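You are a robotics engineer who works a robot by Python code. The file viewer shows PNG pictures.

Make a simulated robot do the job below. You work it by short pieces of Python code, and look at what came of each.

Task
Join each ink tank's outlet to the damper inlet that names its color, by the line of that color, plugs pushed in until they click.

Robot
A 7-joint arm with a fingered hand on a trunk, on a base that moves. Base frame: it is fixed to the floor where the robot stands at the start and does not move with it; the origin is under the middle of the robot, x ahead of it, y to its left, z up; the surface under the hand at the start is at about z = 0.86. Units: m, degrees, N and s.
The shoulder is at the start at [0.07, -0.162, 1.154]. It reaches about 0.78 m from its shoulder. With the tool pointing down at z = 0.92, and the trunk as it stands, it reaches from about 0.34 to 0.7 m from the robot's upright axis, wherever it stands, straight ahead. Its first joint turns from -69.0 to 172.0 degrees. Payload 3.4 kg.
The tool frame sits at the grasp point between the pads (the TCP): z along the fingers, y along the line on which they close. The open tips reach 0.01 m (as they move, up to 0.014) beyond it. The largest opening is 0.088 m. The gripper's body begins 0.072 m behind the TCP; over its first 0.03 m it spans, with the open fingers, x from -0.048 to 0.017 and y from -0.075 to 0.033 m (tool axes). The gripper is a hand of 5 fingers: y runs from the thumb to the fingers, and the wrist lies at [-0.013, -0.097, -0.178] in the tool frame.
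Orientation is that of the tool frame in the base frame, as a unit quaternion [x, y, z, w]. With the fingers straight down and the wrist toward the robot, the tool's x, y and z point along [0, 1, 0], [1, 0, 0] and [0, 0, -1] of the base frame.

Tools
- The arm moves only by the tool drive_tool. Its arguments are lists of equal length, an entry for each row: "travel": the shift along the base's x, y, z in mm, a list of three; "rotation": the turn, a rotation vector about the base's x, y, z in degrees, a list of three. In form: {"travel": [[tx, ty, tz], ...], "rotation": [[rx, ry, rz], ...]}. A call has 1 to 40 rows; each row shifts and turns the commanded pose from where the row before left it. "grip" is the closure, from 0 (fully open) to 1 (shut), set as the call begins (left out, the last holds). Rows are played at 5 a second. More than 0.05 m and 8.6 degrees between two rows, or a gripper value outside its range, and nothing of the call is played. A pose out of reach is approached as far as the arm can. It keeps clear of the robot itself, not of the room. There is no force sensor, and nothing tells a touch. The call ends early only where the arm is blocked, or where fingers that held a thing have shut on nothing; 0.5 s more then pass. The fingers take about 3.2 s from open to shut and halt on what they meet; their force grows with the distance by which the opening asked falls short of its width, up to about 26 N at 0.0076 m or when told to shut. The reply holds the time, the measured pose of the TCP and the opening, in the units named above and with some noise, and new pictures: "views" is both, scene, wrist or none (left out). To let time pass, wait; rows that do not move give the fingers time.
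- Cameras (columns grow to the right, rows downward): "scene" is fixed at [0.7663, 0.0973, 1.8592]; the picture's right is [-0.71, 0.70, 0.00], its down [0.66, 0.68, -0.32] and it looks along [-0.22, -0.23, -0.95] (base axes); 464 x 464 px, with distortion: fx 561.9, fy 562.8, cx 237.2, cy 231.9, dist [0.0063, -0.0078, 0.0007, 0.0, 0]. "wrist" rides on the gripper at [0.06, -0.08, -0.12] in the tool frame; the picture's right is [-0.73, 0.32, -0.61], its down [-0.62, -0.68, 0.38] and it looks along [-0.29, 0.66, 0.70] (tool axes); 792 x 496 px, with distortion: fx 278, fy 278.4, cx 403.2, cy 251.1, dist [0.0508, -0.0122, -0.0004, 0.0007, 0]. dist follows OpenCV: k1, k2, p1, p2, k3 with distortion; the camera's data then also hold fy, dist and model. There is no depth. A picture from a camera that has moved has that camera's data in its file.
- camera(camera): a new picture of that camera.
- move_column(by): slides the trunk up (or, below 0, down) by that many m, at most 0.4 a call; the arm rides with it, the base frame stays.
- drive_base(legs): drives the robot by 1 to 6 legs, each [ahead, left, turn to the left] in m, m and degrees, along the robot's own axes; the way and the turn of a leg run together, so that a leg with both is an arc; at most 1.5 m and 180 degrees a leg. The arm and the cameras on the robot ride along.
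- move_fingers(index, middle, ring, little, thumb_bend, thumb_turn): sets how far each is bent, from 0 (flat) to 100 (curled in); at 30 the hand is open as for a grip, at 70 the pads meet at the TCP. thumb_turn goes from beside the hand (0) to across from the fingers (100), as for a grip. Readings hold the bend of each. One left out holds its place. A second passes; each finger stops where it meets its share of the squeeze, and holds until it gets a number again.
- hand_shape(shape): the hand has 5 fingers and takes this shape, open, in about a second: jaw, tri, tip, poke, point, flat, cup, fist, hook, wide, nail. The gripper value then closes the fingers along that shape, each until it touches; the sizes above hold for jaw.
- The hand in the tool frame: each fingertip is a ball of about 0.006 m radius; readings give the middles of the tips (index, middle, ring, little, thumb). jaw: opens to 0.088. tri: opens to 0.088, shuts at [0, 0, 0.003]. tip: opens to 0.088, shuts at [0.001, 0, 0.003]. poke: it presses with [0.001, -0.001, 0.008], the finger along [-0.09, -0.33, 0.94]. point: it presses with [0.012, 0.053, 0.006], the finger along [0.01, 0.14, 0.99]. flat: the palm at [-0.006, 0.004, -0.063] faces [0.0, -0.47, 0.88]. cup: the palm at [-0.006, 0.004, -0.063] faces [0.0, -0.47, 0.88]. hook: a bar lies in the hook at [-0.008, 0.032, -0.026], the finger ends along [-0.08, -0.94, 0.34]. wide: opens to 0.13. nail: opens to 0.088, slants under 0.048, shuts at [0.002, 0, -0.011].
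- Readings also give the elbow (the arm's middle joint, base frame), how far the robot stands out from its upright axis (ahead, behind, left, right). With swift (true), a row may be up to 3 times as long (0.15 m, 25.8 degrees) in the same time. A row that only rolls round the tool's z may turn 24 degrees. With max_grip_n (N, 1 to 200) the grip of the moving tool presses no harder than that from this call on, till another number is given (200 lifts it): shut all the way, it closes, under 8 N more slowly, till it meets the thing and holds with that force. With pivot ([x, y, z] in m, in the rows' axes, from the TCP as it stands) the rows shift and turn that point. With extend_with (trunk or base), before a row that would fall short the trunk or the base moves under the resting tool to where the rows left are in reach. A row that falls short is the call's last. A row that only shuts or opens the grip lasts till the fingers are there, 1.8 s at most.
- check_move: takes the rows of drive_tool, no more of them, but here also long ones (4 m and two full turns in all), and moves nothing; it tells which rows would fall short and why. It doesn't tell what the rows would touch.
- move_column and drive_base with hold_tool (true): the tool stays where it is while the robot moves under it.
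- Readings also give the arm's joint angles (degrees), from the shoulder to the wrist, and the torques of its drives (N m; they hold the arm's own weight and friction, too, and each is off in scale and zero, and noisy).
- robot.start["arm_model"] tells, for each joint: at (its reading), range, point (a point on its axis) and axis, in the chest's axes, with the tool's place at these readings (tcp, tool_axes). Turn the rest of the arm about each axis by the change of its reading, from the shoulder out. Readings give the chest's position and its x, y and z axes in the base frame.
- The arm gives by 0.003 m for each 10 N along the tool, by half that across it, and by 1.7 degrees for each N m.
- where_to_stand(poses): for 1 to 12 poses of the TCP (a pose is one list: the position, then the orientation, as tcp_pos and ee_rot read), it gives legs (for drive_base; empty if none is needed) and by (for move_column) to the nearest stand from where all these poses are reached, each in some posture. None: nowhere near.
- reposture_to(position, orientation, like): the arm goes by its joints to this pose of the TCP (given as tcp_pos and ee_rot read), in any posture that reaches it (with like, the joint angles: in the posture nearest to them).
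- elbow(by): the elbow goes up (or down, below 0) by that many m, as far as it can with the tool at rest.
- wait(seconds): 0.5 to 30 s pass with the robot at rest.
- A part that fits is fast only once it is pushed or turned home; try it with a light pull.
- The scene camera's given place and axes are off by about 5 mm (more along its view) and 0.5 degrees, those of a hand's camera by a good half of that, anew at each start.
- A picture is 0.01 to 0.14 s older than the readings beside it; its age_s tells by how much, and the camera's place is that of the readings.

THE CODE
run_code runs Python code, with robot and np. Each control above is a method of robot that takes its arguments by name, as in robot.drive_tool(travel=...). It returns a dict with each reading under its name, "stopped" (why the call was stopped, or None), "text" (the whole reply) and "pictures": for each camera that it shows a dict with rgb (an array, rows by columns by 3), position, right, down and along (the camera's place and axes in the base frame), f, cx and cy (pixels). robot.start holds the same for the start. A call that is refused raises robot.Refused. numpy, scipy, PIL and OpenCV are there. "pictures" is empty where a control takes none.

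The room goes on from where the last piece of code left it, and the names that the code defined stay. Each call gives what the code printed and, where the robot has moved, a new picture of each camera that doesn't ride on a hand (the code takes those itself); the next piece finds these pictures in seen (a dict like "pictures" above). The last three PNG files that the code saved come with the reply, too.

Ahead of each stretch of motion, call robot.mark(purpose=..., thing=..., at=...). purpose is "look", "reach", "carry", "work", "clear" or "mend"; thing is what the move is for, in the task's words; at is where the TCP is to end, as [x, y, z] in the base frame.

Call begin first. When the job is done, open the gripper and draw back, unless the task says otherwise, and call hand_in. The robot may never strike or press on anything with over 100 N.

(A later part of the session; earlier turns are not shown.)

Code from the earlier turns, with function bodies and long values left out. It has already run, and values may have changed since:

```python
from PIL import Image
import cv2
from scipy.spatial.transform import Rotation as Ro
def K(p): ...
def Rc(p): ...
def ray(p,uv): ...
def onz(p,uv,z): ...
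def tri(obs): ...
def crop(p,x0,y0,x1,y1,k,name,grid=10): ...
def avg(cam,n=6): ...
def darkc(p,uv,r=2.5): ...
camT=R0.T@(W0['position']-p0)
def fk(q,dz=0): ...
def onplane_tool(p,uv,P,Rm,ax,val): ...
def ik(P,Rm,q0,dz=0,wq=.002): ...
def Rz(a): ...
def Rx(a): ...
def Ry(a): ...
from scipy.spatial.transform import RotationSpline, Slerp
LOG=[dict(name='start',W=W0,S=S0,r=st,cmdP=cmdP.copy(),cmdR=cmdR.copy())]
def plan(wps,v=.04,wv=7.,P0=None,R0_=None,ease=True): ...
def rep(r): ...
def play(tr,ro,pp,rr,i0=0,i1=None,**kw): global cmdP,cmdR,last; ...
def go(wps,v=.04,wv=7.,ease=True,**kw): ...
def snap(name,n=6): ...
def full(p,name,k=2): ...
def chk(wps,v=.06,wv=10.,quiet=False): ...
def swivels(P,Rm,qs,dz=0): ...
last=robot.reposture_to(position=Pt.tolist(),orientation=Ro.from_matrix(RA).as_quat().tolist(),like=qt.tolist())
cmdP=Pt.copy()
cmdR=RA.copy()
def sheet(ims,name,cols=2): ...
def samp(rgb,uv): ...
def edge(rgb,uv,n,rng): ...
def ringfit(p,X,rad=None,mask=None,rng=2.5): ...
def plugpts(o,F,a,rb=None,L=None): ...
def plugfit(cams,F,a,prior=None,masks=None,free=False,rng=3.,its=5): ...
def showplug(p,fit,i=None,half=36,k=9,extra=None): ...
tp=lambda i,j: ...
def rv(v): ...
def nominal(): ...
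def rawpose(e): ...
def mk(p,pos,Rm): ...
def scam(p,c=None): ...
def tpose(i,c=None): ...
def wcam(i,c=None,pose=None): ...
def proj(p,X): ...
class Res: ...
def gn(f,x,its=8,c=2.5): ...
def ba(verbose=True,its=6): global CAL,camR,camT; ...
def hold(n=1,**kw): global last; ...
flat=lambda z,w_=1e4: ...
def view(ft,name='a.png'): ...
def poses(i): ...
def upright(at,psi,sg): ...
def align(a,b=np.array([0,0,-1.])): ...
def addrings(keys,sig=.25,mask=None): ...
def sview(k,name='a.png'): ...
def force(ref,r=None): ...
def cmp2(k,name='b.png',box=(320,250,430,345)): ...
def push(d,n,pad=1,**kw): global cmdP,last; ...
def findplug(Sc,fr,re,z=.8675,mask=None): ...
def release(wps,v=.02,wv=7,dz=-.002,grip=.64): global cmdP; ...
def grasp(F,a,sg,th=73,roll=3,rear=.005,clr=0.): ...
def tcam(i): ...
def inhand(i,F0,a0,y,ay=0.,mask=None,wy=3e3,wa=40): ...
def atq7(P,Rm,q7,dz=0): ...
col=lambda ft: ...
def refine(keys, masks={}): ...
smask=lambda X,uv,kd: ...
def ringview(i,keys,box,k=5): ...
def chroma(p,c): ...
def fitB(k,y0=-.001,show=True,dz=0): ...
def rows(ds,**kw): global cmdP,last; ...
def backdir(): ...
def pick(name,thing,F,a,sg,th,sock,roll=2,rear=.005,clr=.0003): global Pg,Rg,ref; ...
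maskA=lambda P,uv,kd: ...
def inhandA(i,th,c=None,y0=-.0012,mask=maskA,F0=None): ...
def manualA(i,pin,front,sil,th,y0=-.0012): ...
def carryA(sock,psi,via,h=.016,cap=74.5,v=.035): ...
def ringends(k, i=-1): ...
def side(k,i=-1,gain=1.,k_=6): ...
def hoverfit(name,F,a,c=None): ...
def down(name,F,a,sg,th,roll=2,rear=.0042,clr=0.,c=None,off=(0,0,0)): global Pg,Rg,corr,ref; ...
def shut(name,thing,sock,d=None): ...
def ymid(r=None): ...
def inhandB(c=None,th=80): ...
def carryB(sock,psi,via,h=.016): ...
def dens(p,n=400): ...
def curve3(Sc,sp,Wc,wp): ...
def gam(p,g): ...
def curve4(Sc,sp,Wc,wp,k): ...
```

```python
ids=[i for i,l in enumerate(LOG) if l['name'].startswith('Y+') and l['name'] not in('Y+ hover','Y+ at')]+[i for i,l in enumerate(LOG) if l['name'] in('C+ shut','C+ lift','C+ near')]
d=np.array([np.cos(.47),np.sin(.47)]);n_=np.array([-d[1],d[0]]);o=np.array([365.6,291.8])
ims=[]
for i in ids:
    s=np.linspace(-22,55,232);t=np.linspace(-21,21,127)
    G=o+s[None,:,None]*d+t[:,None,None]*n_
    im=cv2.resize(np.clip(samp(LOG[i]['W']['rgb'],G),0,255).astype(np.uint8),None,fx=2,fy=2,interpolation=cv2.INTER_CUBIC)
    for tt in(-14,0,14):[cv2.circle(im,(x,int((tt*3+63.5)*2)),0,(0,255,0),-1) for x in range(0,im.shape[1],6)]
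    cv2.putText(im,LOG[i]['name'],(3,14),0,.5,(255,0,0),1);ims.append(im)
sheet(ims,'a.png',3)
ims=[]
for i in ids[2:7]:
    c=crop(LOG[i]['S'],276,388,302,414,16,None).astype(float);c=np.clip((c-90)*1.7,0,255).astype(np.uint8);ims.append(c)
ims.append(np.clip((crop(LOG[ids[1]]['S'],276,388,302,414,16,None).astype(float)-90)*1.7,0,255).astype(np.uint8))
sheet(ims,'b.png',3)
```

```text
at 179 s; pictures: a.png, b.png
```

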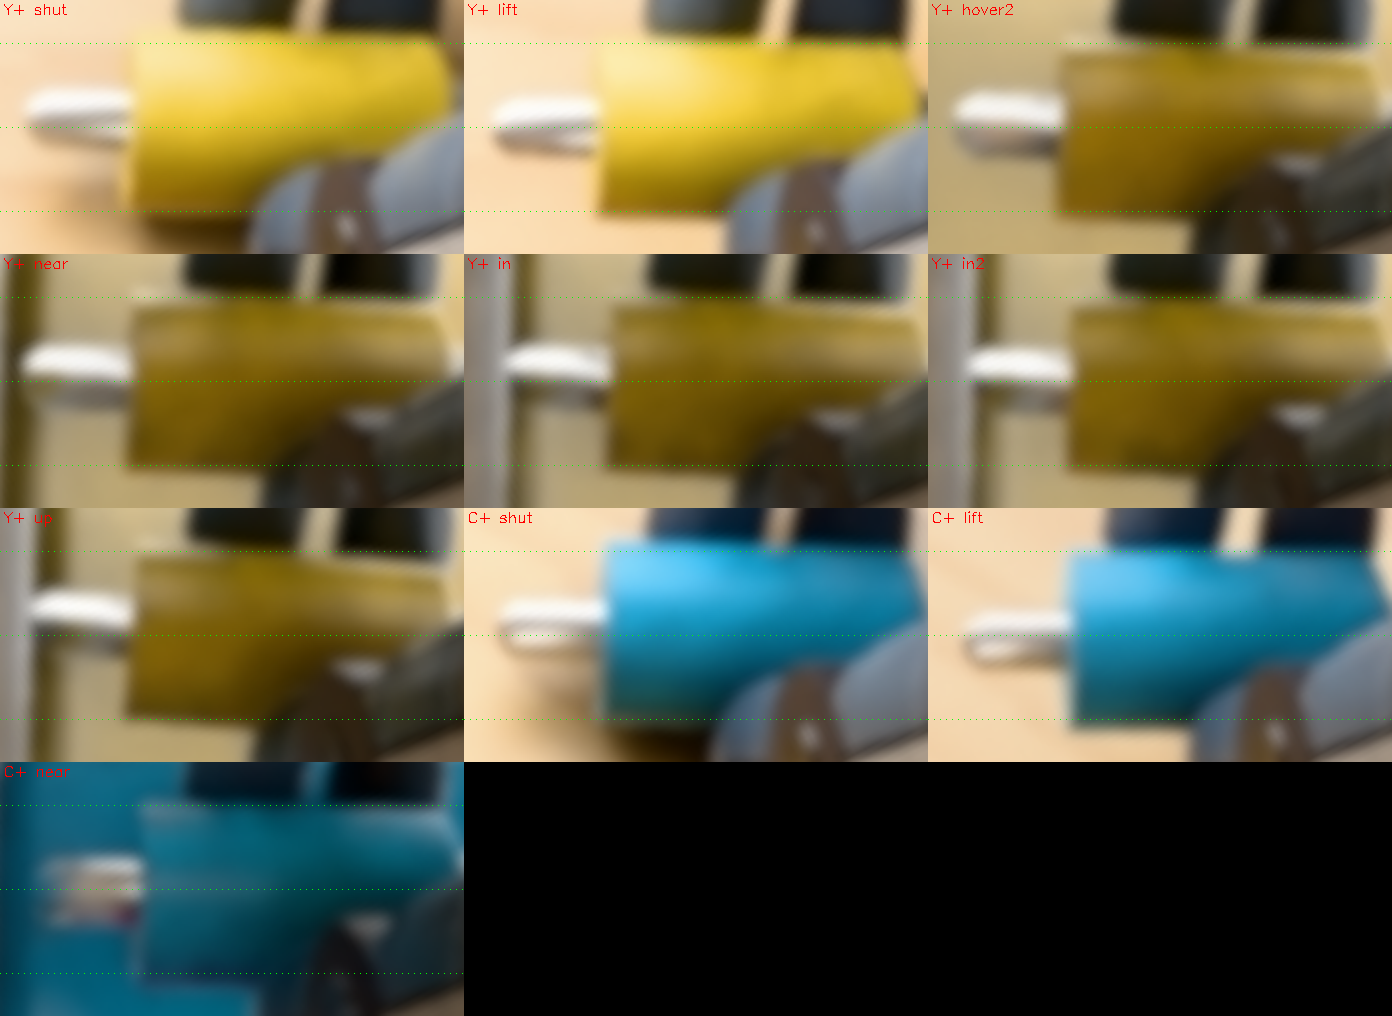

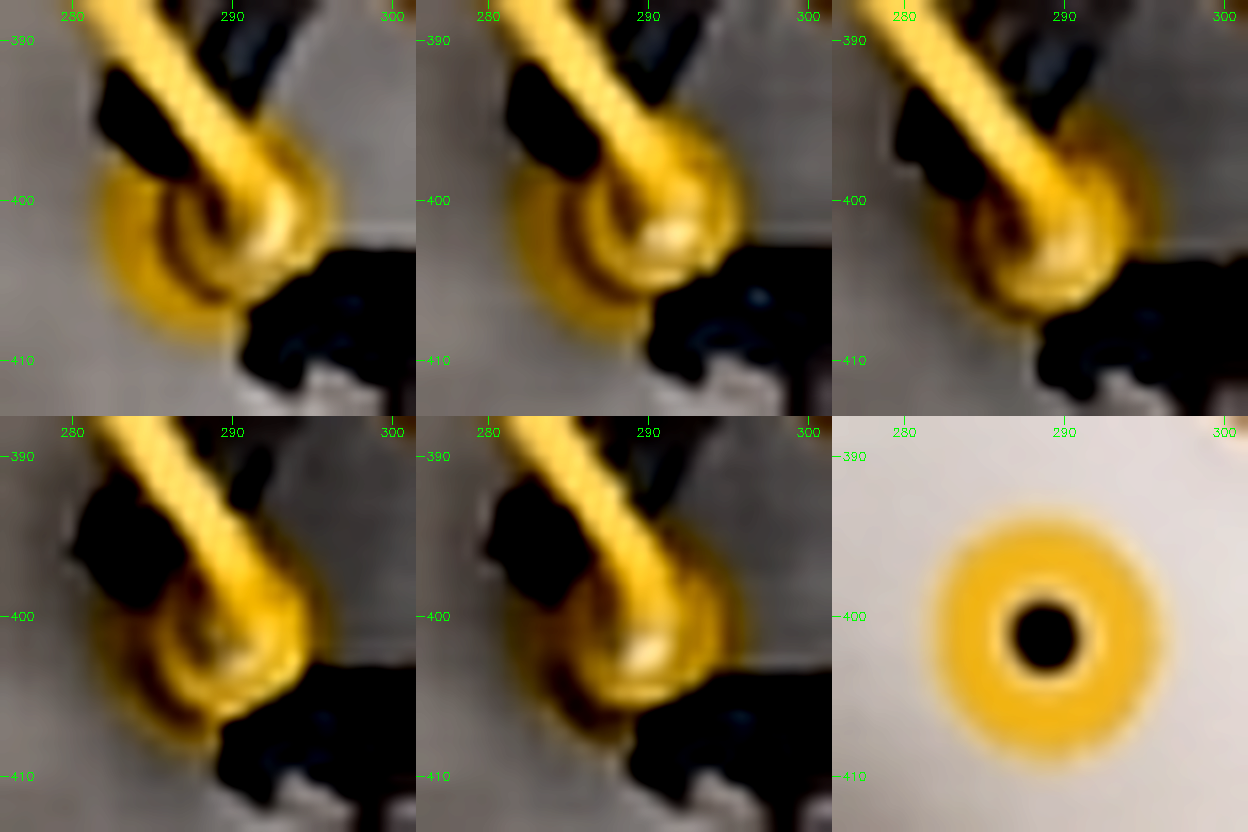

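```python
Rn=Ro.from_rotvec(np.radians(2.5)*np.array([-.4,.917,0])).as_matrix()@cmdR
go([(cmdP+[-.0004,-.0002,.002],Slerp([0,1],Ro.from_matrix([cmdR,Rn]))(.3).as_matrix()),(cmdP+[-.0015,-.0007,.0018],Rn)],v=.002,wv=1.,ease=False)
e=snap('Y+ near2');sview('tY');Image.fromarray(ringends('tY')).save('c.png')
en=lambda i:np.clip((crop(LOG[i]['S'],276,388,302,414,16,None).astype(float)-90)*1.7,0,255).astype(np.uint8)
sheet([en(i) for i in(-5,-2,-1)],'b.png',3)
```

```text
t 180.2 stopped None tcp [0.6821 0.1433 0.9354] err mm [-0.4 -0.7  2.1] rot err [0.17 0.   0.08] gap 0.0127
  q [81.9, -1.0, -111.6, 63.0, -6.1, -35.9, 31.6] tau [15.42, -0.88, 3.27, -0.68, -0.49, -0.15, 0.01] chest [0.0022, -0.0012, 1.1539]
apex-socket mm [-3.1 -1.6  2.5] axis [-0.053 -0.014 -0.998] tool-cmd [ 0.7 -0.8  1.1]
left dir [-0.3481  0.9374  0.    ]
at 180 s; pictures: scene, a.png, c.png, b.png
```

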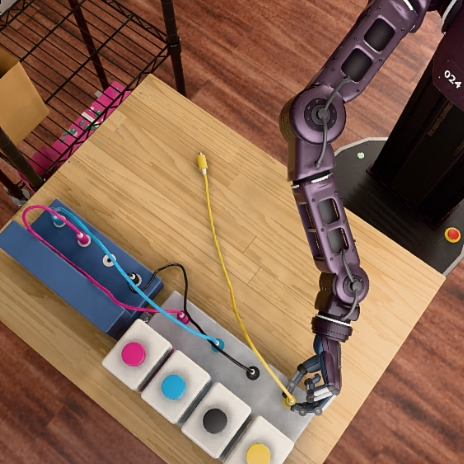

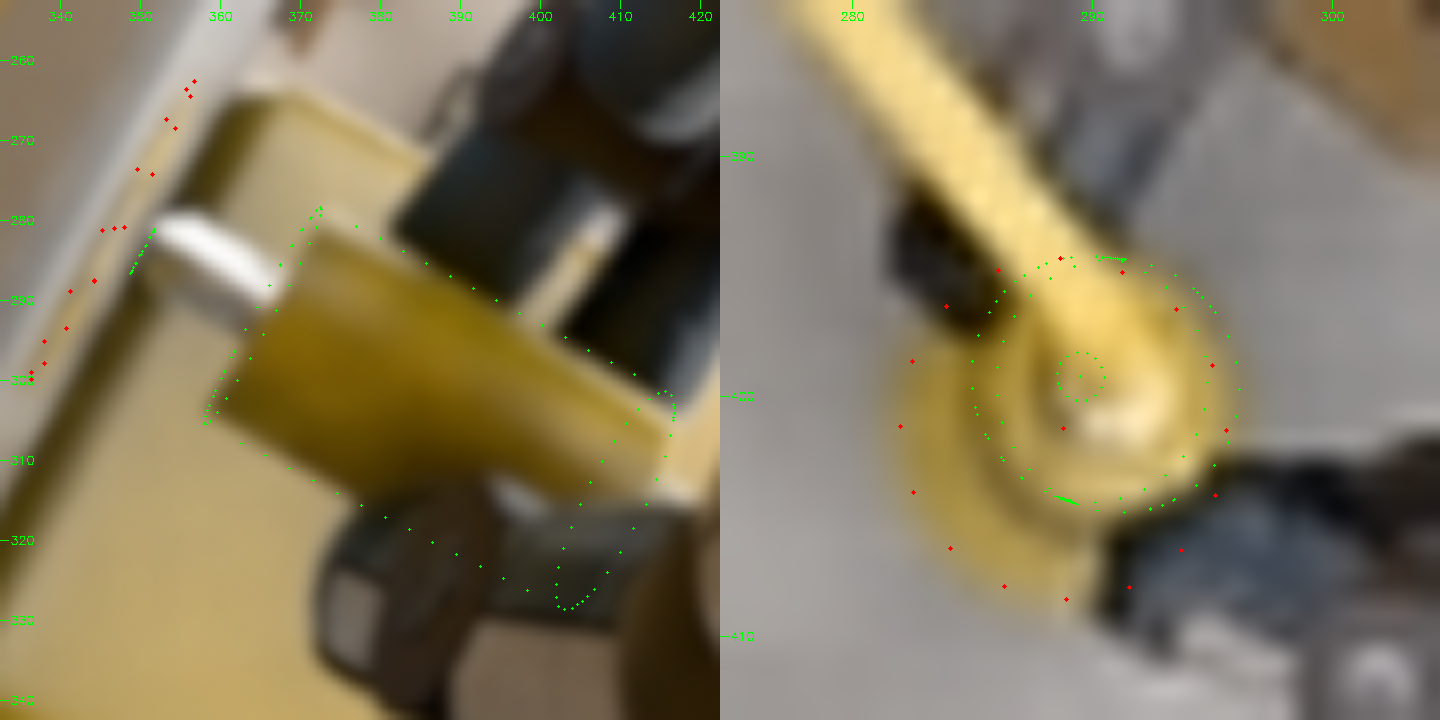

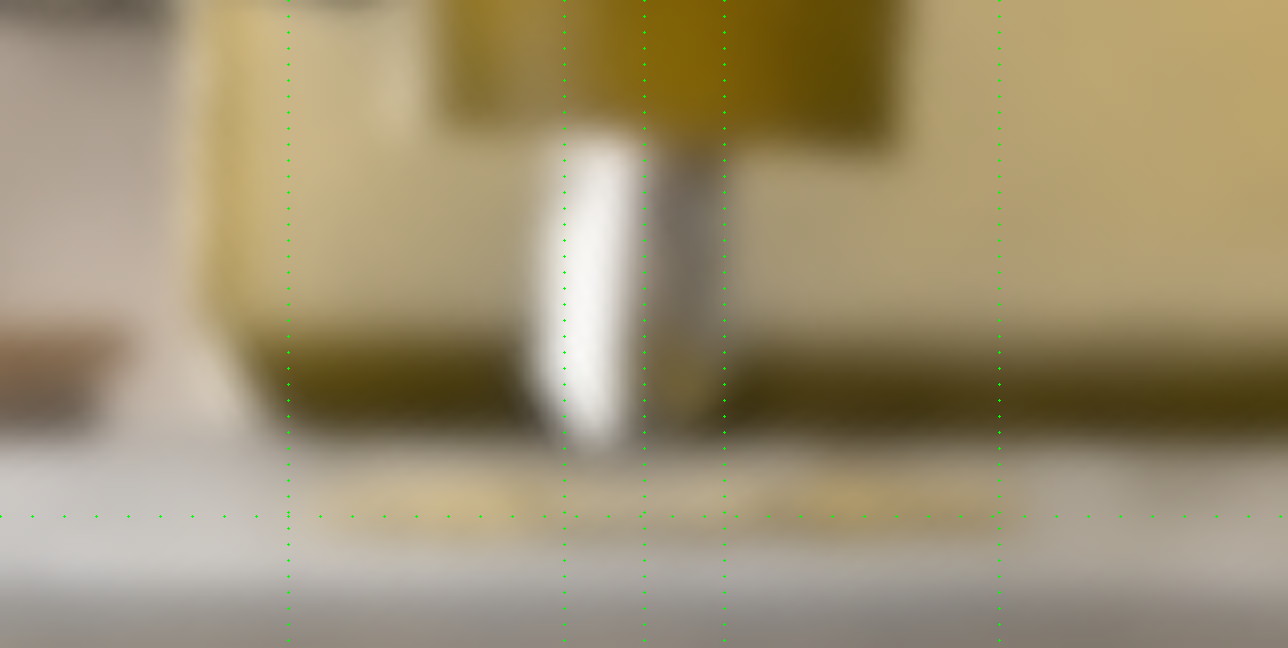

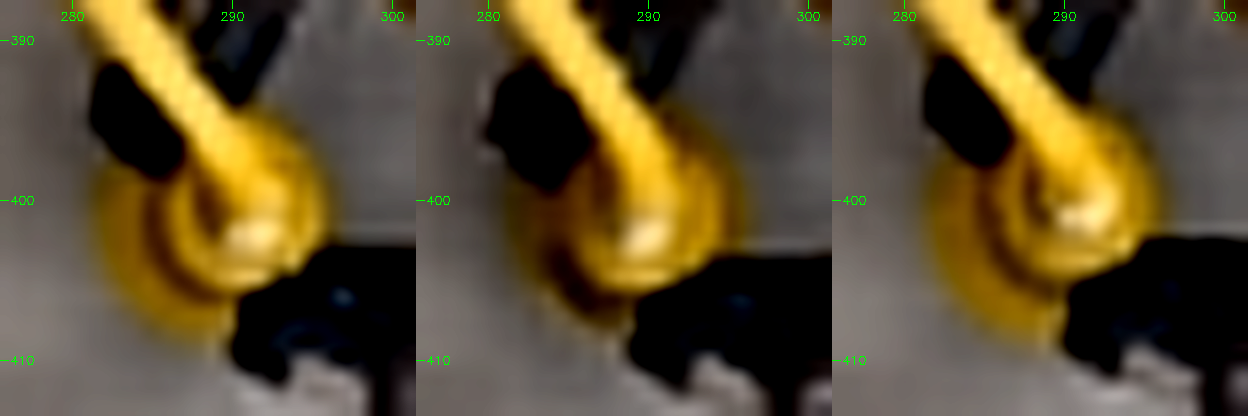

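```python
robot.mark(purpose='work',thing='push yellow plug into the yellow tank outlet',at=[.685,.144,.92])
ref=last
rows([[.2,-.8,-.8],[.1,-.3,-1.8],[.1,0,-2.4],[.3,.2,-2.4],[0,0,0]])
e=snap('Y+ in3');sview('tY');sheet([side('tY',-2,1.2,4),side('tY',-1,1.2,4)],'c.png');sheet([en(i) for i in(-2,-1)],'b.png',2)
```

```text
t 181.5 stopped None tcp [0.6804 0.1431 0.9282] err mm [-2.8 -0.   2.3] rot err [ 0.22 -0.16 -0.01] gap 0.0127
  q [80.7, -1.0, -111.3, 62.3, -7.7, -35.7, 32.1] tau [11.51, -0.08, 2.42, -1.12, 0.31, -0.07, 0.1] chest [-0.0016, -0.0003, 1.1543]
force on hand [-1.   0.9  5.2]
   [[0.0069, 0.012, 0.0029], [-0.008, 0.0109, 0.0021], [-0.0014, -0.0114, 0.0013]] [0.3717, -0.13, 1.0957]
apex-socket mm [-5.  -2.3 -3.7] axis [-0.051 -0.011 -0.999] tool-cmd [-2.  -0.7  2.3]
at 182 s; pictures: scene, a.png, c.png, b.png
```

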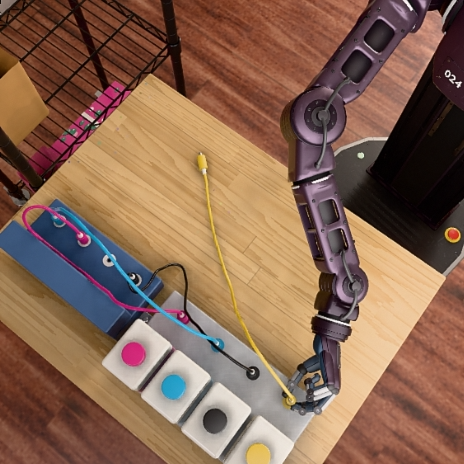

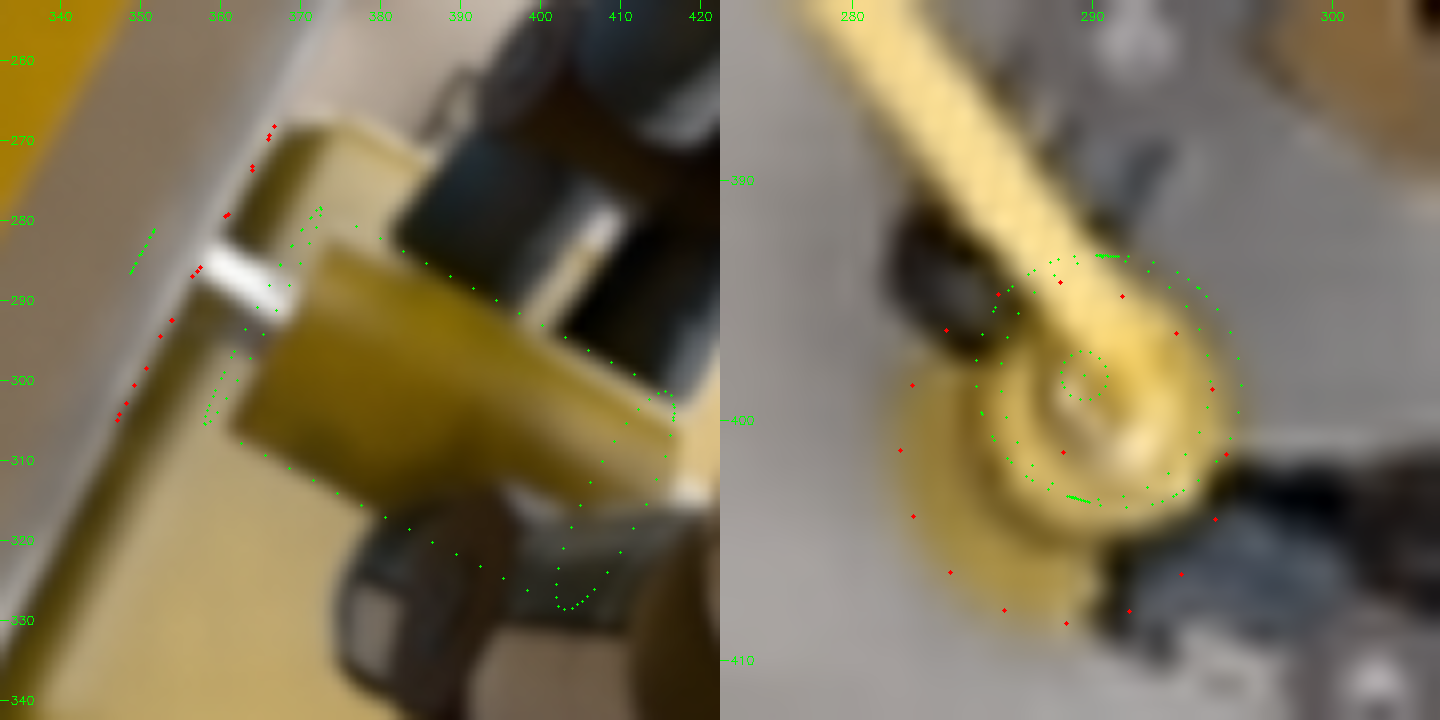

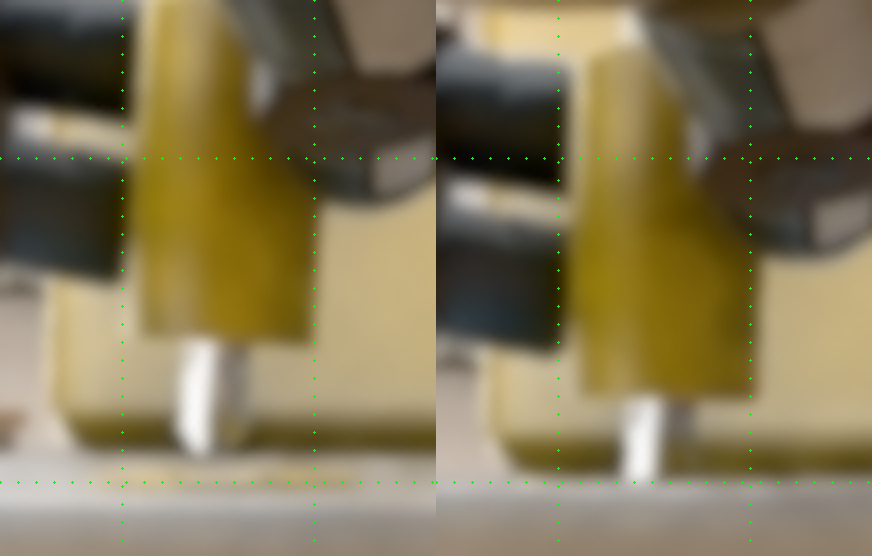

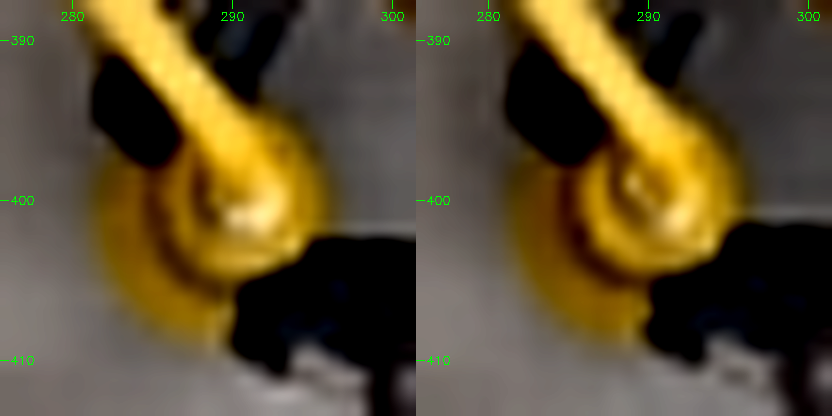

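```python
rows([[.8,.6,-.8],[.8,.6,-1.4]]+[[.3,-.08,-2.15]]*6+[[0,0,0]],max_grip_n=22)
e=snap('Y+ p1');sview('tY');sheet([side('tY',-2,1.2,4),side('tY',-1,1.2,4)],'c.png');sheet([en(i) for i in(-2,-1)],'b.png',2);print(cmdP)
```

```text
t 183.4 stopped None tcp [0.6847 0.1451 0.9212] err mm [-1.9  1.3 10.4] rot err [ 0.06 -0.73  0.33] gap 0.0105
  q [77.0, -1.6, -107.5, 58.6, -10.9, -33.5, 29.9] tau [4.92, 2.61, 0.24, -2.02, 1.86, 0.2, 0.31] chest [-0.0026, -0.0012, 1.1543]
force on hand [-3.3  2.4 16.3]
   [[0.0062, 0.0108, 0.0029], [-0.0057, 0.0113, 0.0017], [-0.0025, -0.0116, 0.0021]] [0.3709, -0.1249, 1.0739]
apex-socket mm [ -1.4  -0.4 -11.8] axis [-0.04  -0.013 -0.999] tool-cmd [-2.1  0.6  9.3]
[0.6866 0.1438 0.9108]
at 183 s; pictures: scene, a.png, c.png, b.png
```

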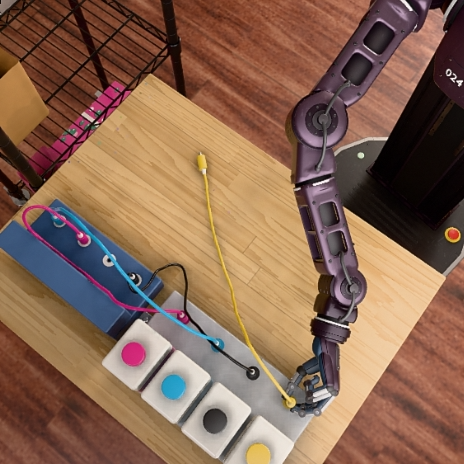

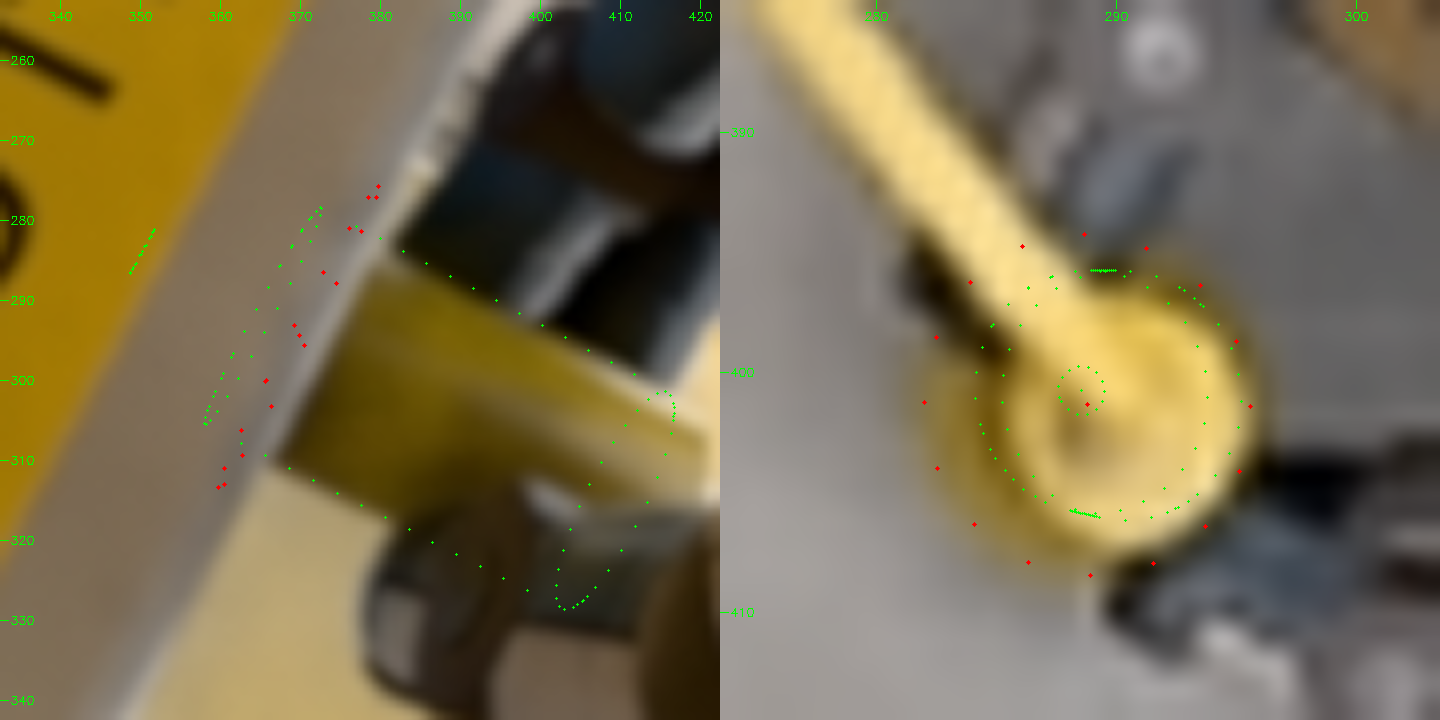

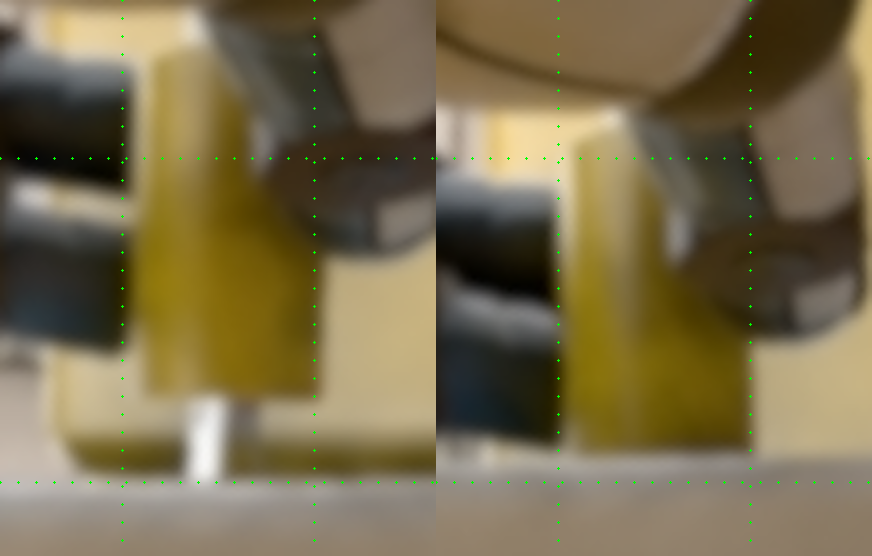

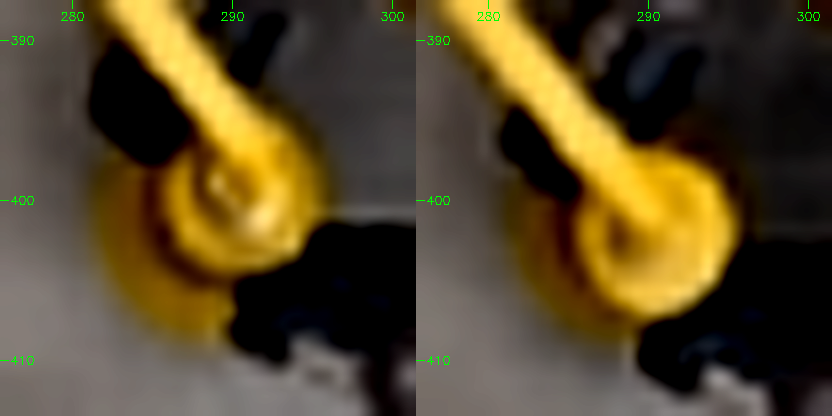

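```python
robot.mark(purpose='work',thing='light pull on the yellow plug in the yellow tank outlet',at=[.685,.144,.924])
rows([[-.35,.1,3.05]]*5+[[0,0,0]],max_grip_n=20)
e=snap('Y+ pull');sheet([side('tY',-2,1.2,4),side('tY',-1,1.2,4),side('tK',-1,1.2,4)],'c.png',3)
Sc=scam(e['S']);crop(e['S'],180,140,225,185,18,'b.png')
ft=findplug(Sc,(200.5,155),(203,168));F,a=ft['F'],ft['a'];sheet([showplug(Sc,ft,0,20,18)],'a.png',1)
Pg,Rg=grasp(F,a,-1,th=80,roll=2,rear=.004);print(Pg,Pg+Rg@[-.013,-.097,-.178],Pg+Rg@camT)
swivels(Pg,Rg,np.array(LOG[50]['r']['joint angles']))
```

```text
t 185.1 stopped None tcp [0.6847 0.1416 0.9248] err mm [-0.1 -2.7 -1.3] rot err [-0.06  0.27  0.04] gap 0.0111
  q [78.6, -0.9, -107.8, 61.0, -7.8, -34.6, 28.1] tau [17.91, -1.04, 4.12, -1.42, -1.0, -0.47, -0.04] chest [0.0015, -0.0005, 1.1534]
force on hand [-2.6 -0.8 -2.8]
   [[0.0073, 0.0106, 0.0037], [-0.0079, 0.0112, 0.0024], [0.0024, -0.0123, 0.0039]] [0.3695, -0.1275, 1.0836]
[ 0.4728 -0.2967  0.8675] [-0.5424 -0.8401 -0.    ] 0.51
[ 0.4819 -0.2835  0.8701] [ 0.4051 -0.2123  1.0442] [ 0.4546 -0.1712  0.9754]
    [  40.   52.  -48.  115.   23. -101.   71.] [ 0.217  -0.3916  1.0083] 
    [ 60.  58. -75. 115.  32. -94.  84.] [ 0.2338 -0.4094  1.0679] 
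    [  80.   59. -100.  115.   38.  -87.   94.] [ 0.2497 -0.4106  1.117 ] 
    [ 100.   54. -127.  115.   44.  -78.  105.] [ 0.2698 -0.3971  1.1718] OK
    [ 120.   34. -162.  115.   50.  -57.  126.] [ 0.3105 -0.324   1.2617]
at 185 s; pictures: scene, c.png, b.png, a.png
```

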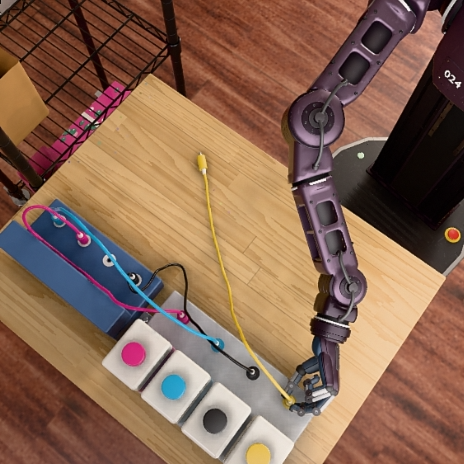

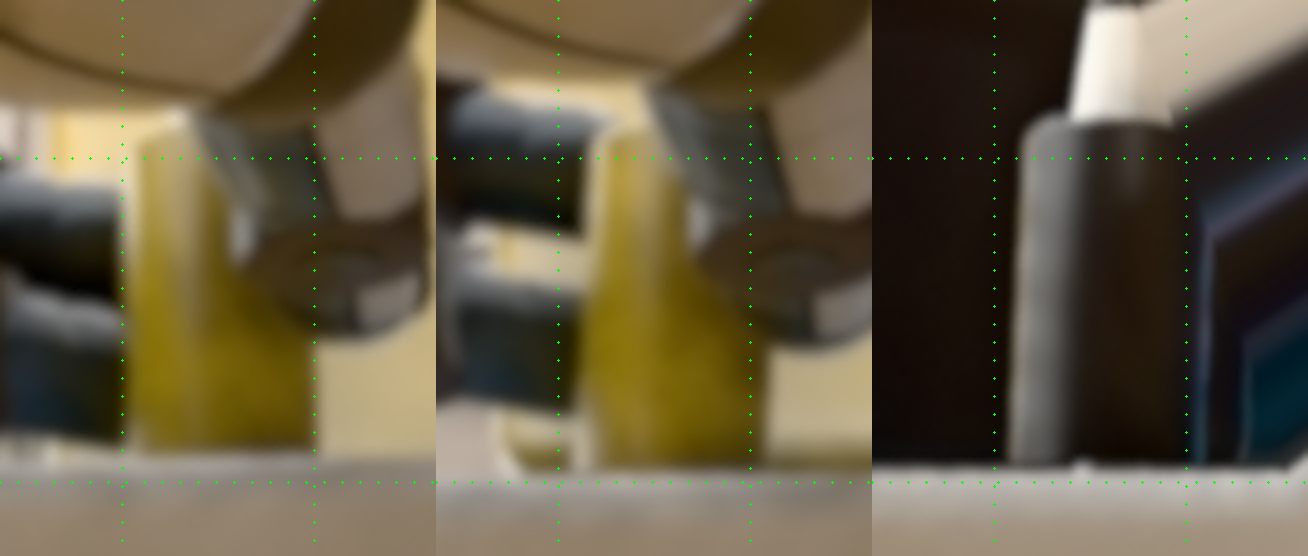

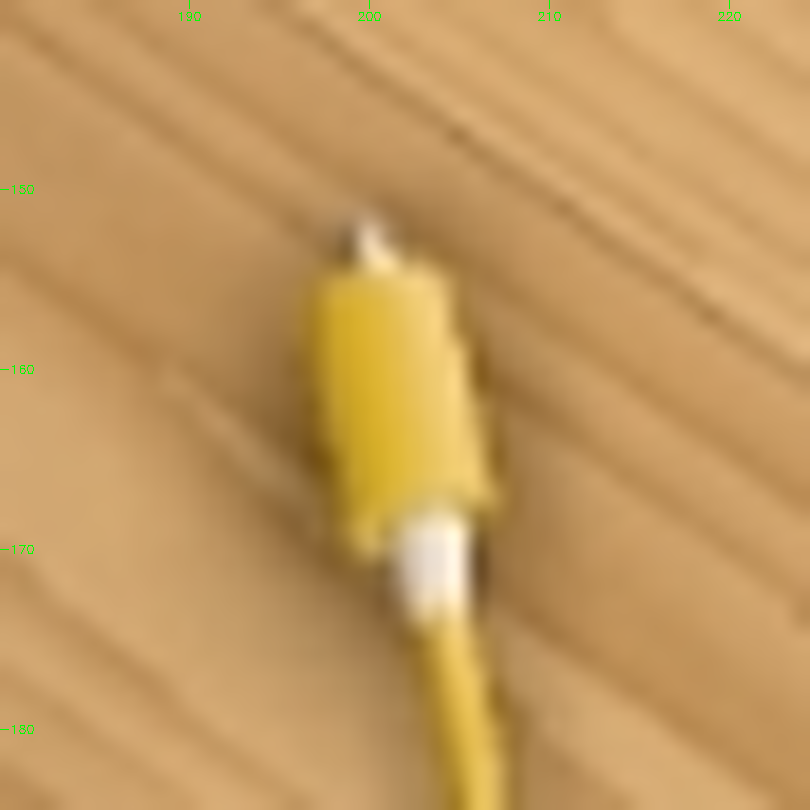

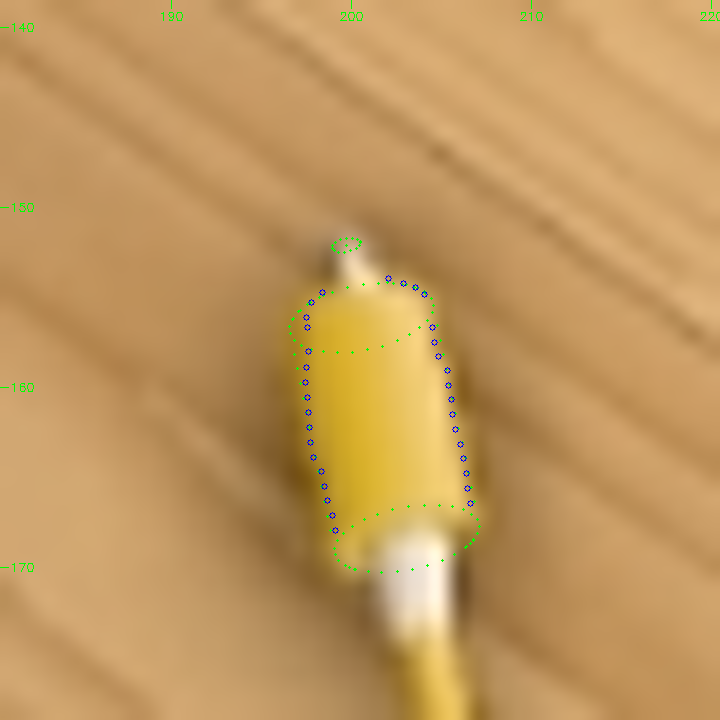

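```python
rows([[0,.3,2.2],[0,0,0]])
e=snap('Y+ pull2');sheet([side('tY',-2,1.2,4),side('tY',-1,1.2,4),side('tK',-1,1.2,4)],'c.png',3)
back=backdir();Rm=Slerp([0,1],Ro.from_matrix([cmdR,Rg]))([.15,.6,.94]).as_matrix()
w0=[(cmdP+back*.02+[0,0,.002],cmdR),(cmdP+back*.05+[0,0,.02],cmdR)]
wps=[([.575,.13,.985],Rm[0]),([.505,-.06,.99],Rm[1]),([.484,-.24,.935],Rm[2]),(Pg+[0,0,.025],Rg)]
r=chk(w0+wps+[(Pg,Rg)]);print(r['text'][:900])
```

```text
t 185.6 stopped None tcp [0.6844 0.1442 0.9257] err mm [-0.4 -0.4 -2.6] rot err [-0.15  0.38 -0.04] gap 0.0111
  q [78.8, -0.9, -107.9, 61.1, -7.4, -34.6, 27.9] tau [19.91, -1.48, 4.86, -1.12, -1.51, -0.57, -0.11] chest [0.001, -0.0024, 1.1533]
force on hand [-1.3 -0.7 -6.5]
   [[0.0073, 0.0106, 0.0037], [-0.0073, 0.0106, 0.002], [0.0018, -0.0115, 0.0023]] [0.3697, -0.1286, 1.0846]
14 every row is in reach
every row is in reach
fingertips at the last pose, as now bent (base frame): [[0.495, -0.285, 0.867], [0.488, -0.296, 0.871], [0.471, -0.29, 0.929], [0.466, -0.297, 0.935], [0.473, -0.276, 0.868]]
at 186 s; pictures: scene, c.png
```

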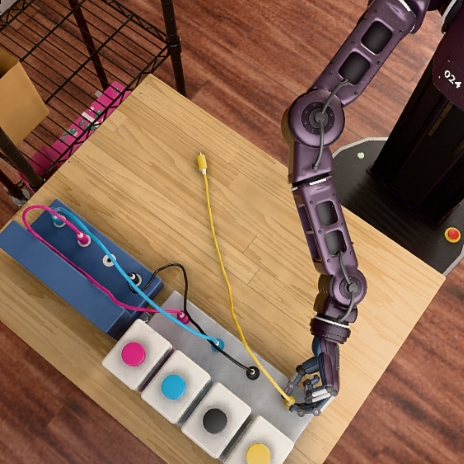

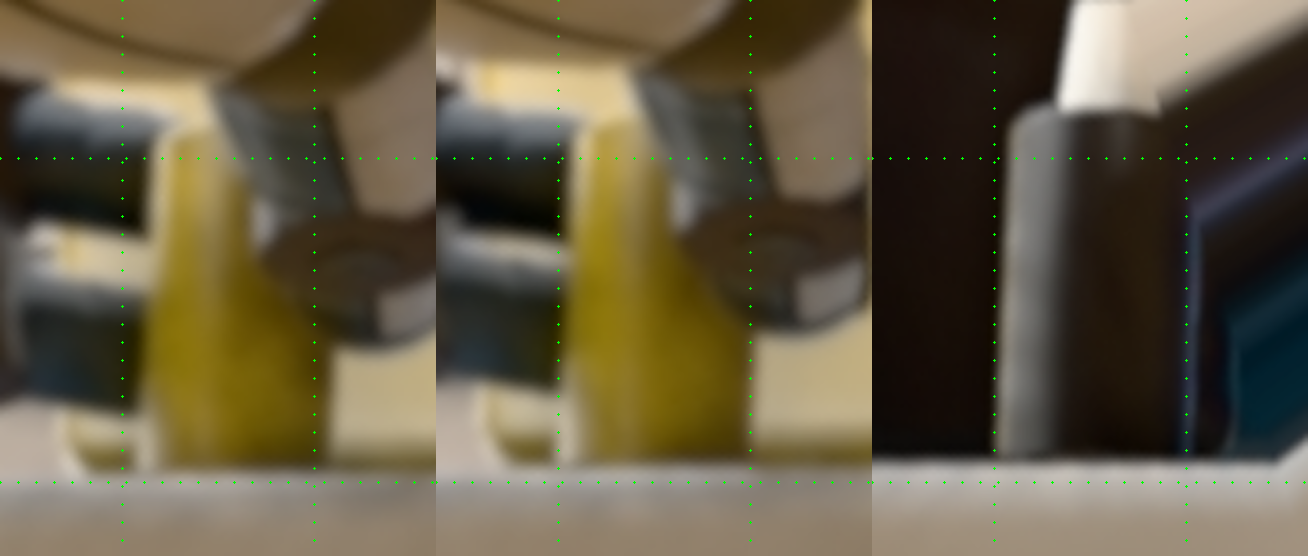

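```python
robot.mark(purpose='clear',thing='yellow plug in the yellow tank outlet',at=w0[-1][0].tolist())
release(w0,dz=-.0035)
e=snap('Y+ left');full(e['W'],'b.png');sheet([side(k,-1,1.2,4) for k in('tY','tK','tC')],'c.png',3)
ft=findplug(scam(e['S']),(200.5,155),(203,168))
if np.linalg.norm(ft['F']-F)<.003:
    robot.mark(purpose='reach',thing='yellow line, damper-end plug',at=Pg.tolist())
    go(wps,v=.045,wv=7.5,grip=.64);print(last['elbow'])
    ft=hoverfit('Y- hover',F,a,'Y')
```

```text
t 188.3 stopped None tcp [0.635  0.1527 0.9491] err mm [-0.6 -0.5  0.8] rot err [0.01 0.01 0.11] gap 0.0323
  q [81.5, 2.7, -106.8, 78.8, -3.5, -47.9, 24.0] tau [13.95, -1.45, 4.02, -0.68, -0.72, -0.17, 0.08] chest [0.0013, -0.0007, 1.1546]
[ 0.4728 -0.2968  0.8675] [-0.5471 -0.837  -0.    ] 0.52
t 192.8 stopped None tcp [ 0.482  -0.2826  0.8956] err mm [0.1 0.9 0.5] rot err [ 0.05  0.12 -0.15] gap 0.0323
  q [115.0, 47.9, -142.3, 117.1, 50.5, -72.0, 110.3] tau [10.42, -3.02, 3.11, -1.01, -0.64, -0.29, 0.09] chest [0.001, -0.0021, 1.1543]
[0.2788, -0.3793, 1.2266]
[ 0.4741 -0.2966  0.8677] [-0.5442 -0.839  -0.    ]
Y- hover read-cmd [0.1 0.9 0.5] cam-cmd [1.1 0.5 1.4] fk-cmd [-0.3  3.   2.5] rot [ 0.05  0.12 -0.15] [ 0.09  0.1  -0.06] [-0.04  0.09 -0.06]
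at 193 s; pictures: scene, b.png, c.png, a.png
```

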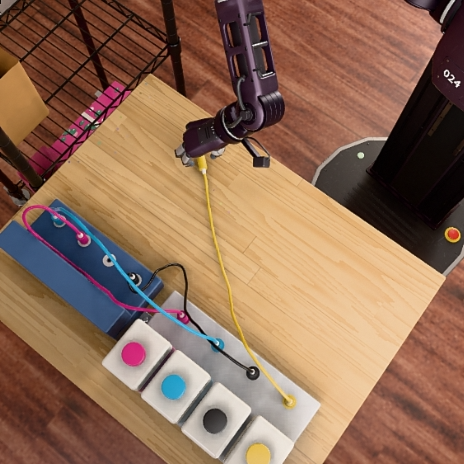

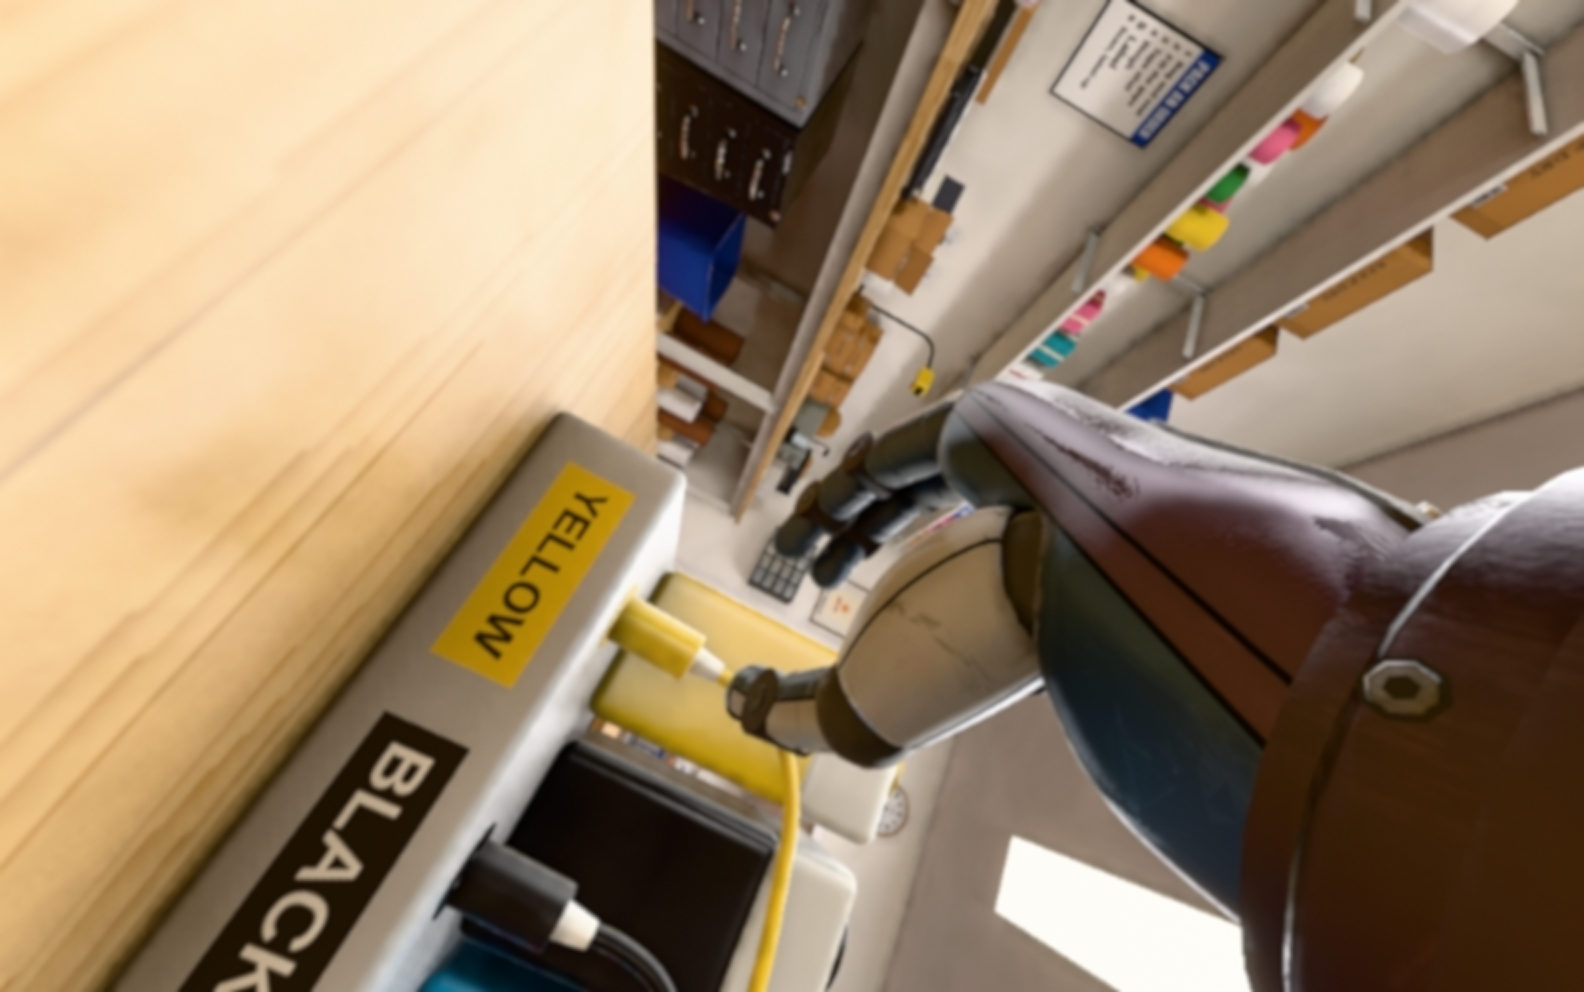

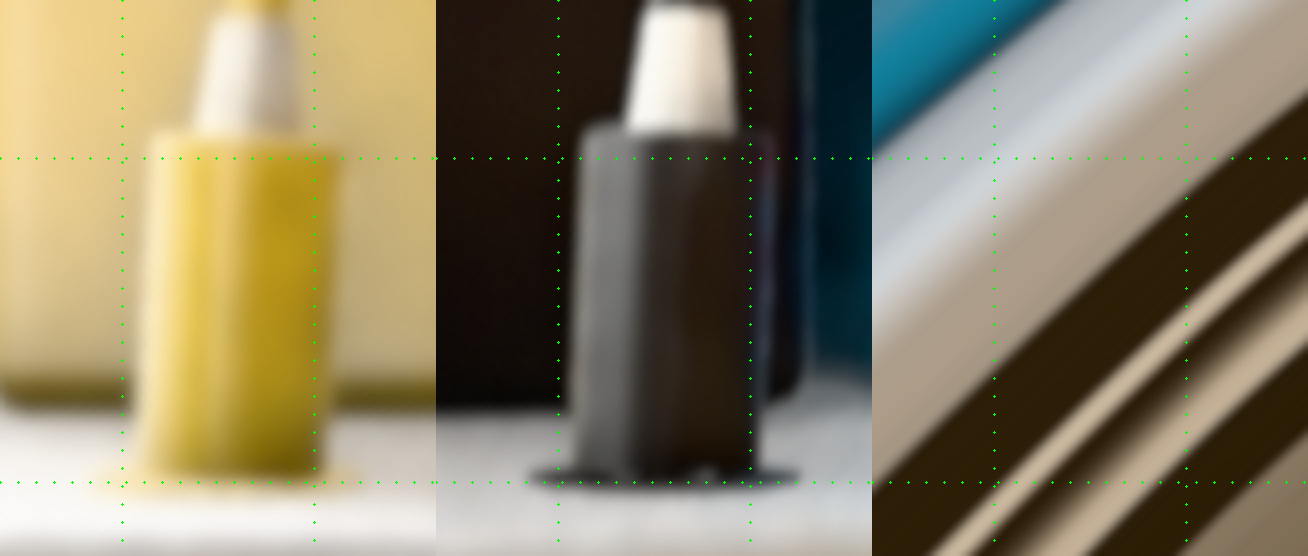

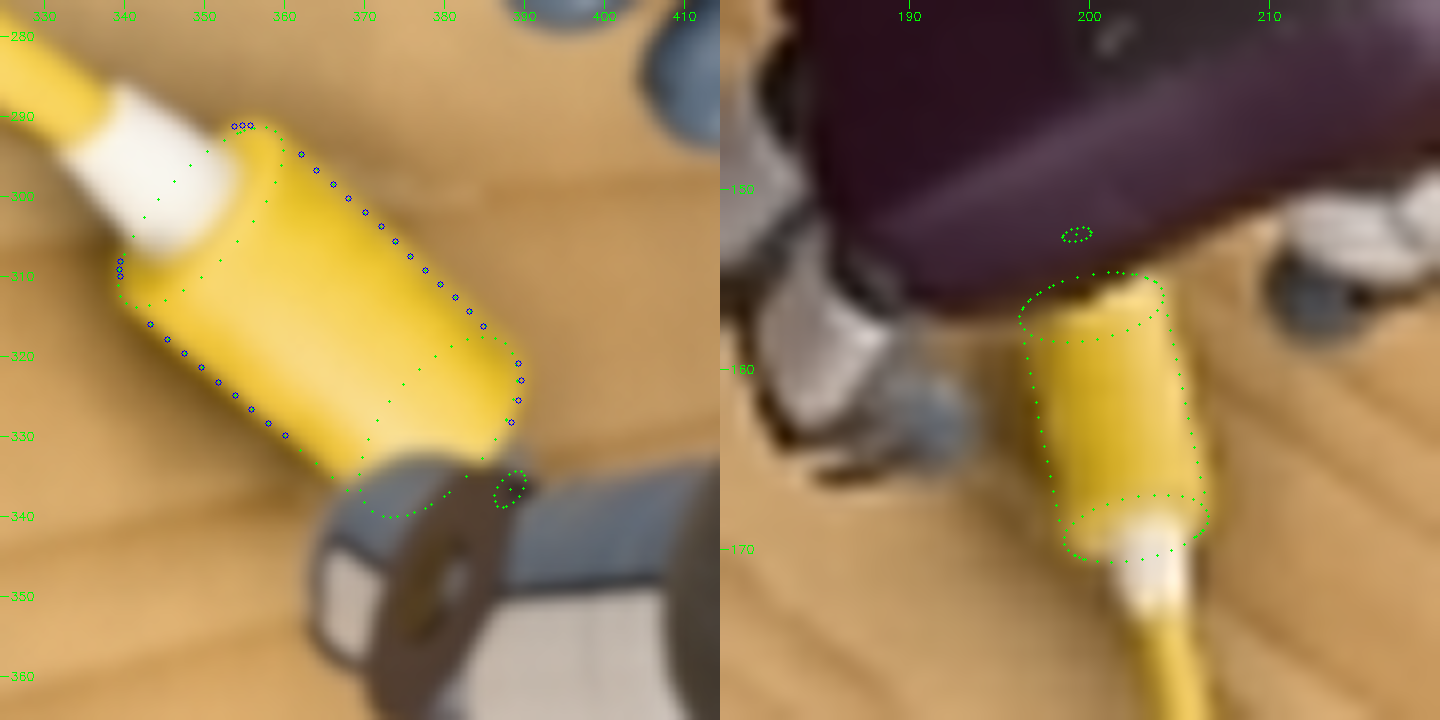

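```python
F=ft['F'];a=np.array([-.544,-.839,0]);a/=np.linalg.norm(a)
down('Y-',F,a,-1,80,rear=.004,clr=-.0003,c='Y',off=np.array([-.001,-.0008,-.0004]))
iC=[i for i,l in enumerate(LOG) if l['name']=='C- at'][0]
sheet([crop(LOG[i]['W'],330,250,450,370,6,None) for i in(iC,-1)],'b.png')
```

```text
t 194.2 stopped None tcp [ 0.4828 -0.2832  0.8705] err mm [0.6 0.9 1.1] rot err [ 0.05  0.12 -0.04] gap 0.0259
  q [108.2, 49.0, -138.9, 115.2, 46.2, -72.6, 110.9] tau [9.97, -1.73, 2.52, -0.73, -0.2, 0.0, -0.01] chest [0.0015, -0.0015, 1.1548]
force on hand [ 1.4 -0.5  1.9]
Y- at read-cmd [0.6 0.9 1.1] cam-cmd [-1.  -0.3  1. ] fk-cmd [0.  2.6 2.3] rot [ 0.05  0.12 -0.04] [0.08 0.06 0.16] [-0.01  0.05  0.12]
plug [ 0.4737 -0.2951  0.868 ] [-0.5645 -0.8254  0.0003] corr mm [0.8961 1.9013 0.    ] along -2.0828364311348584 tcp z 0.8704428391183423
at 194 s; pictures: scene, a.png, b.png
```

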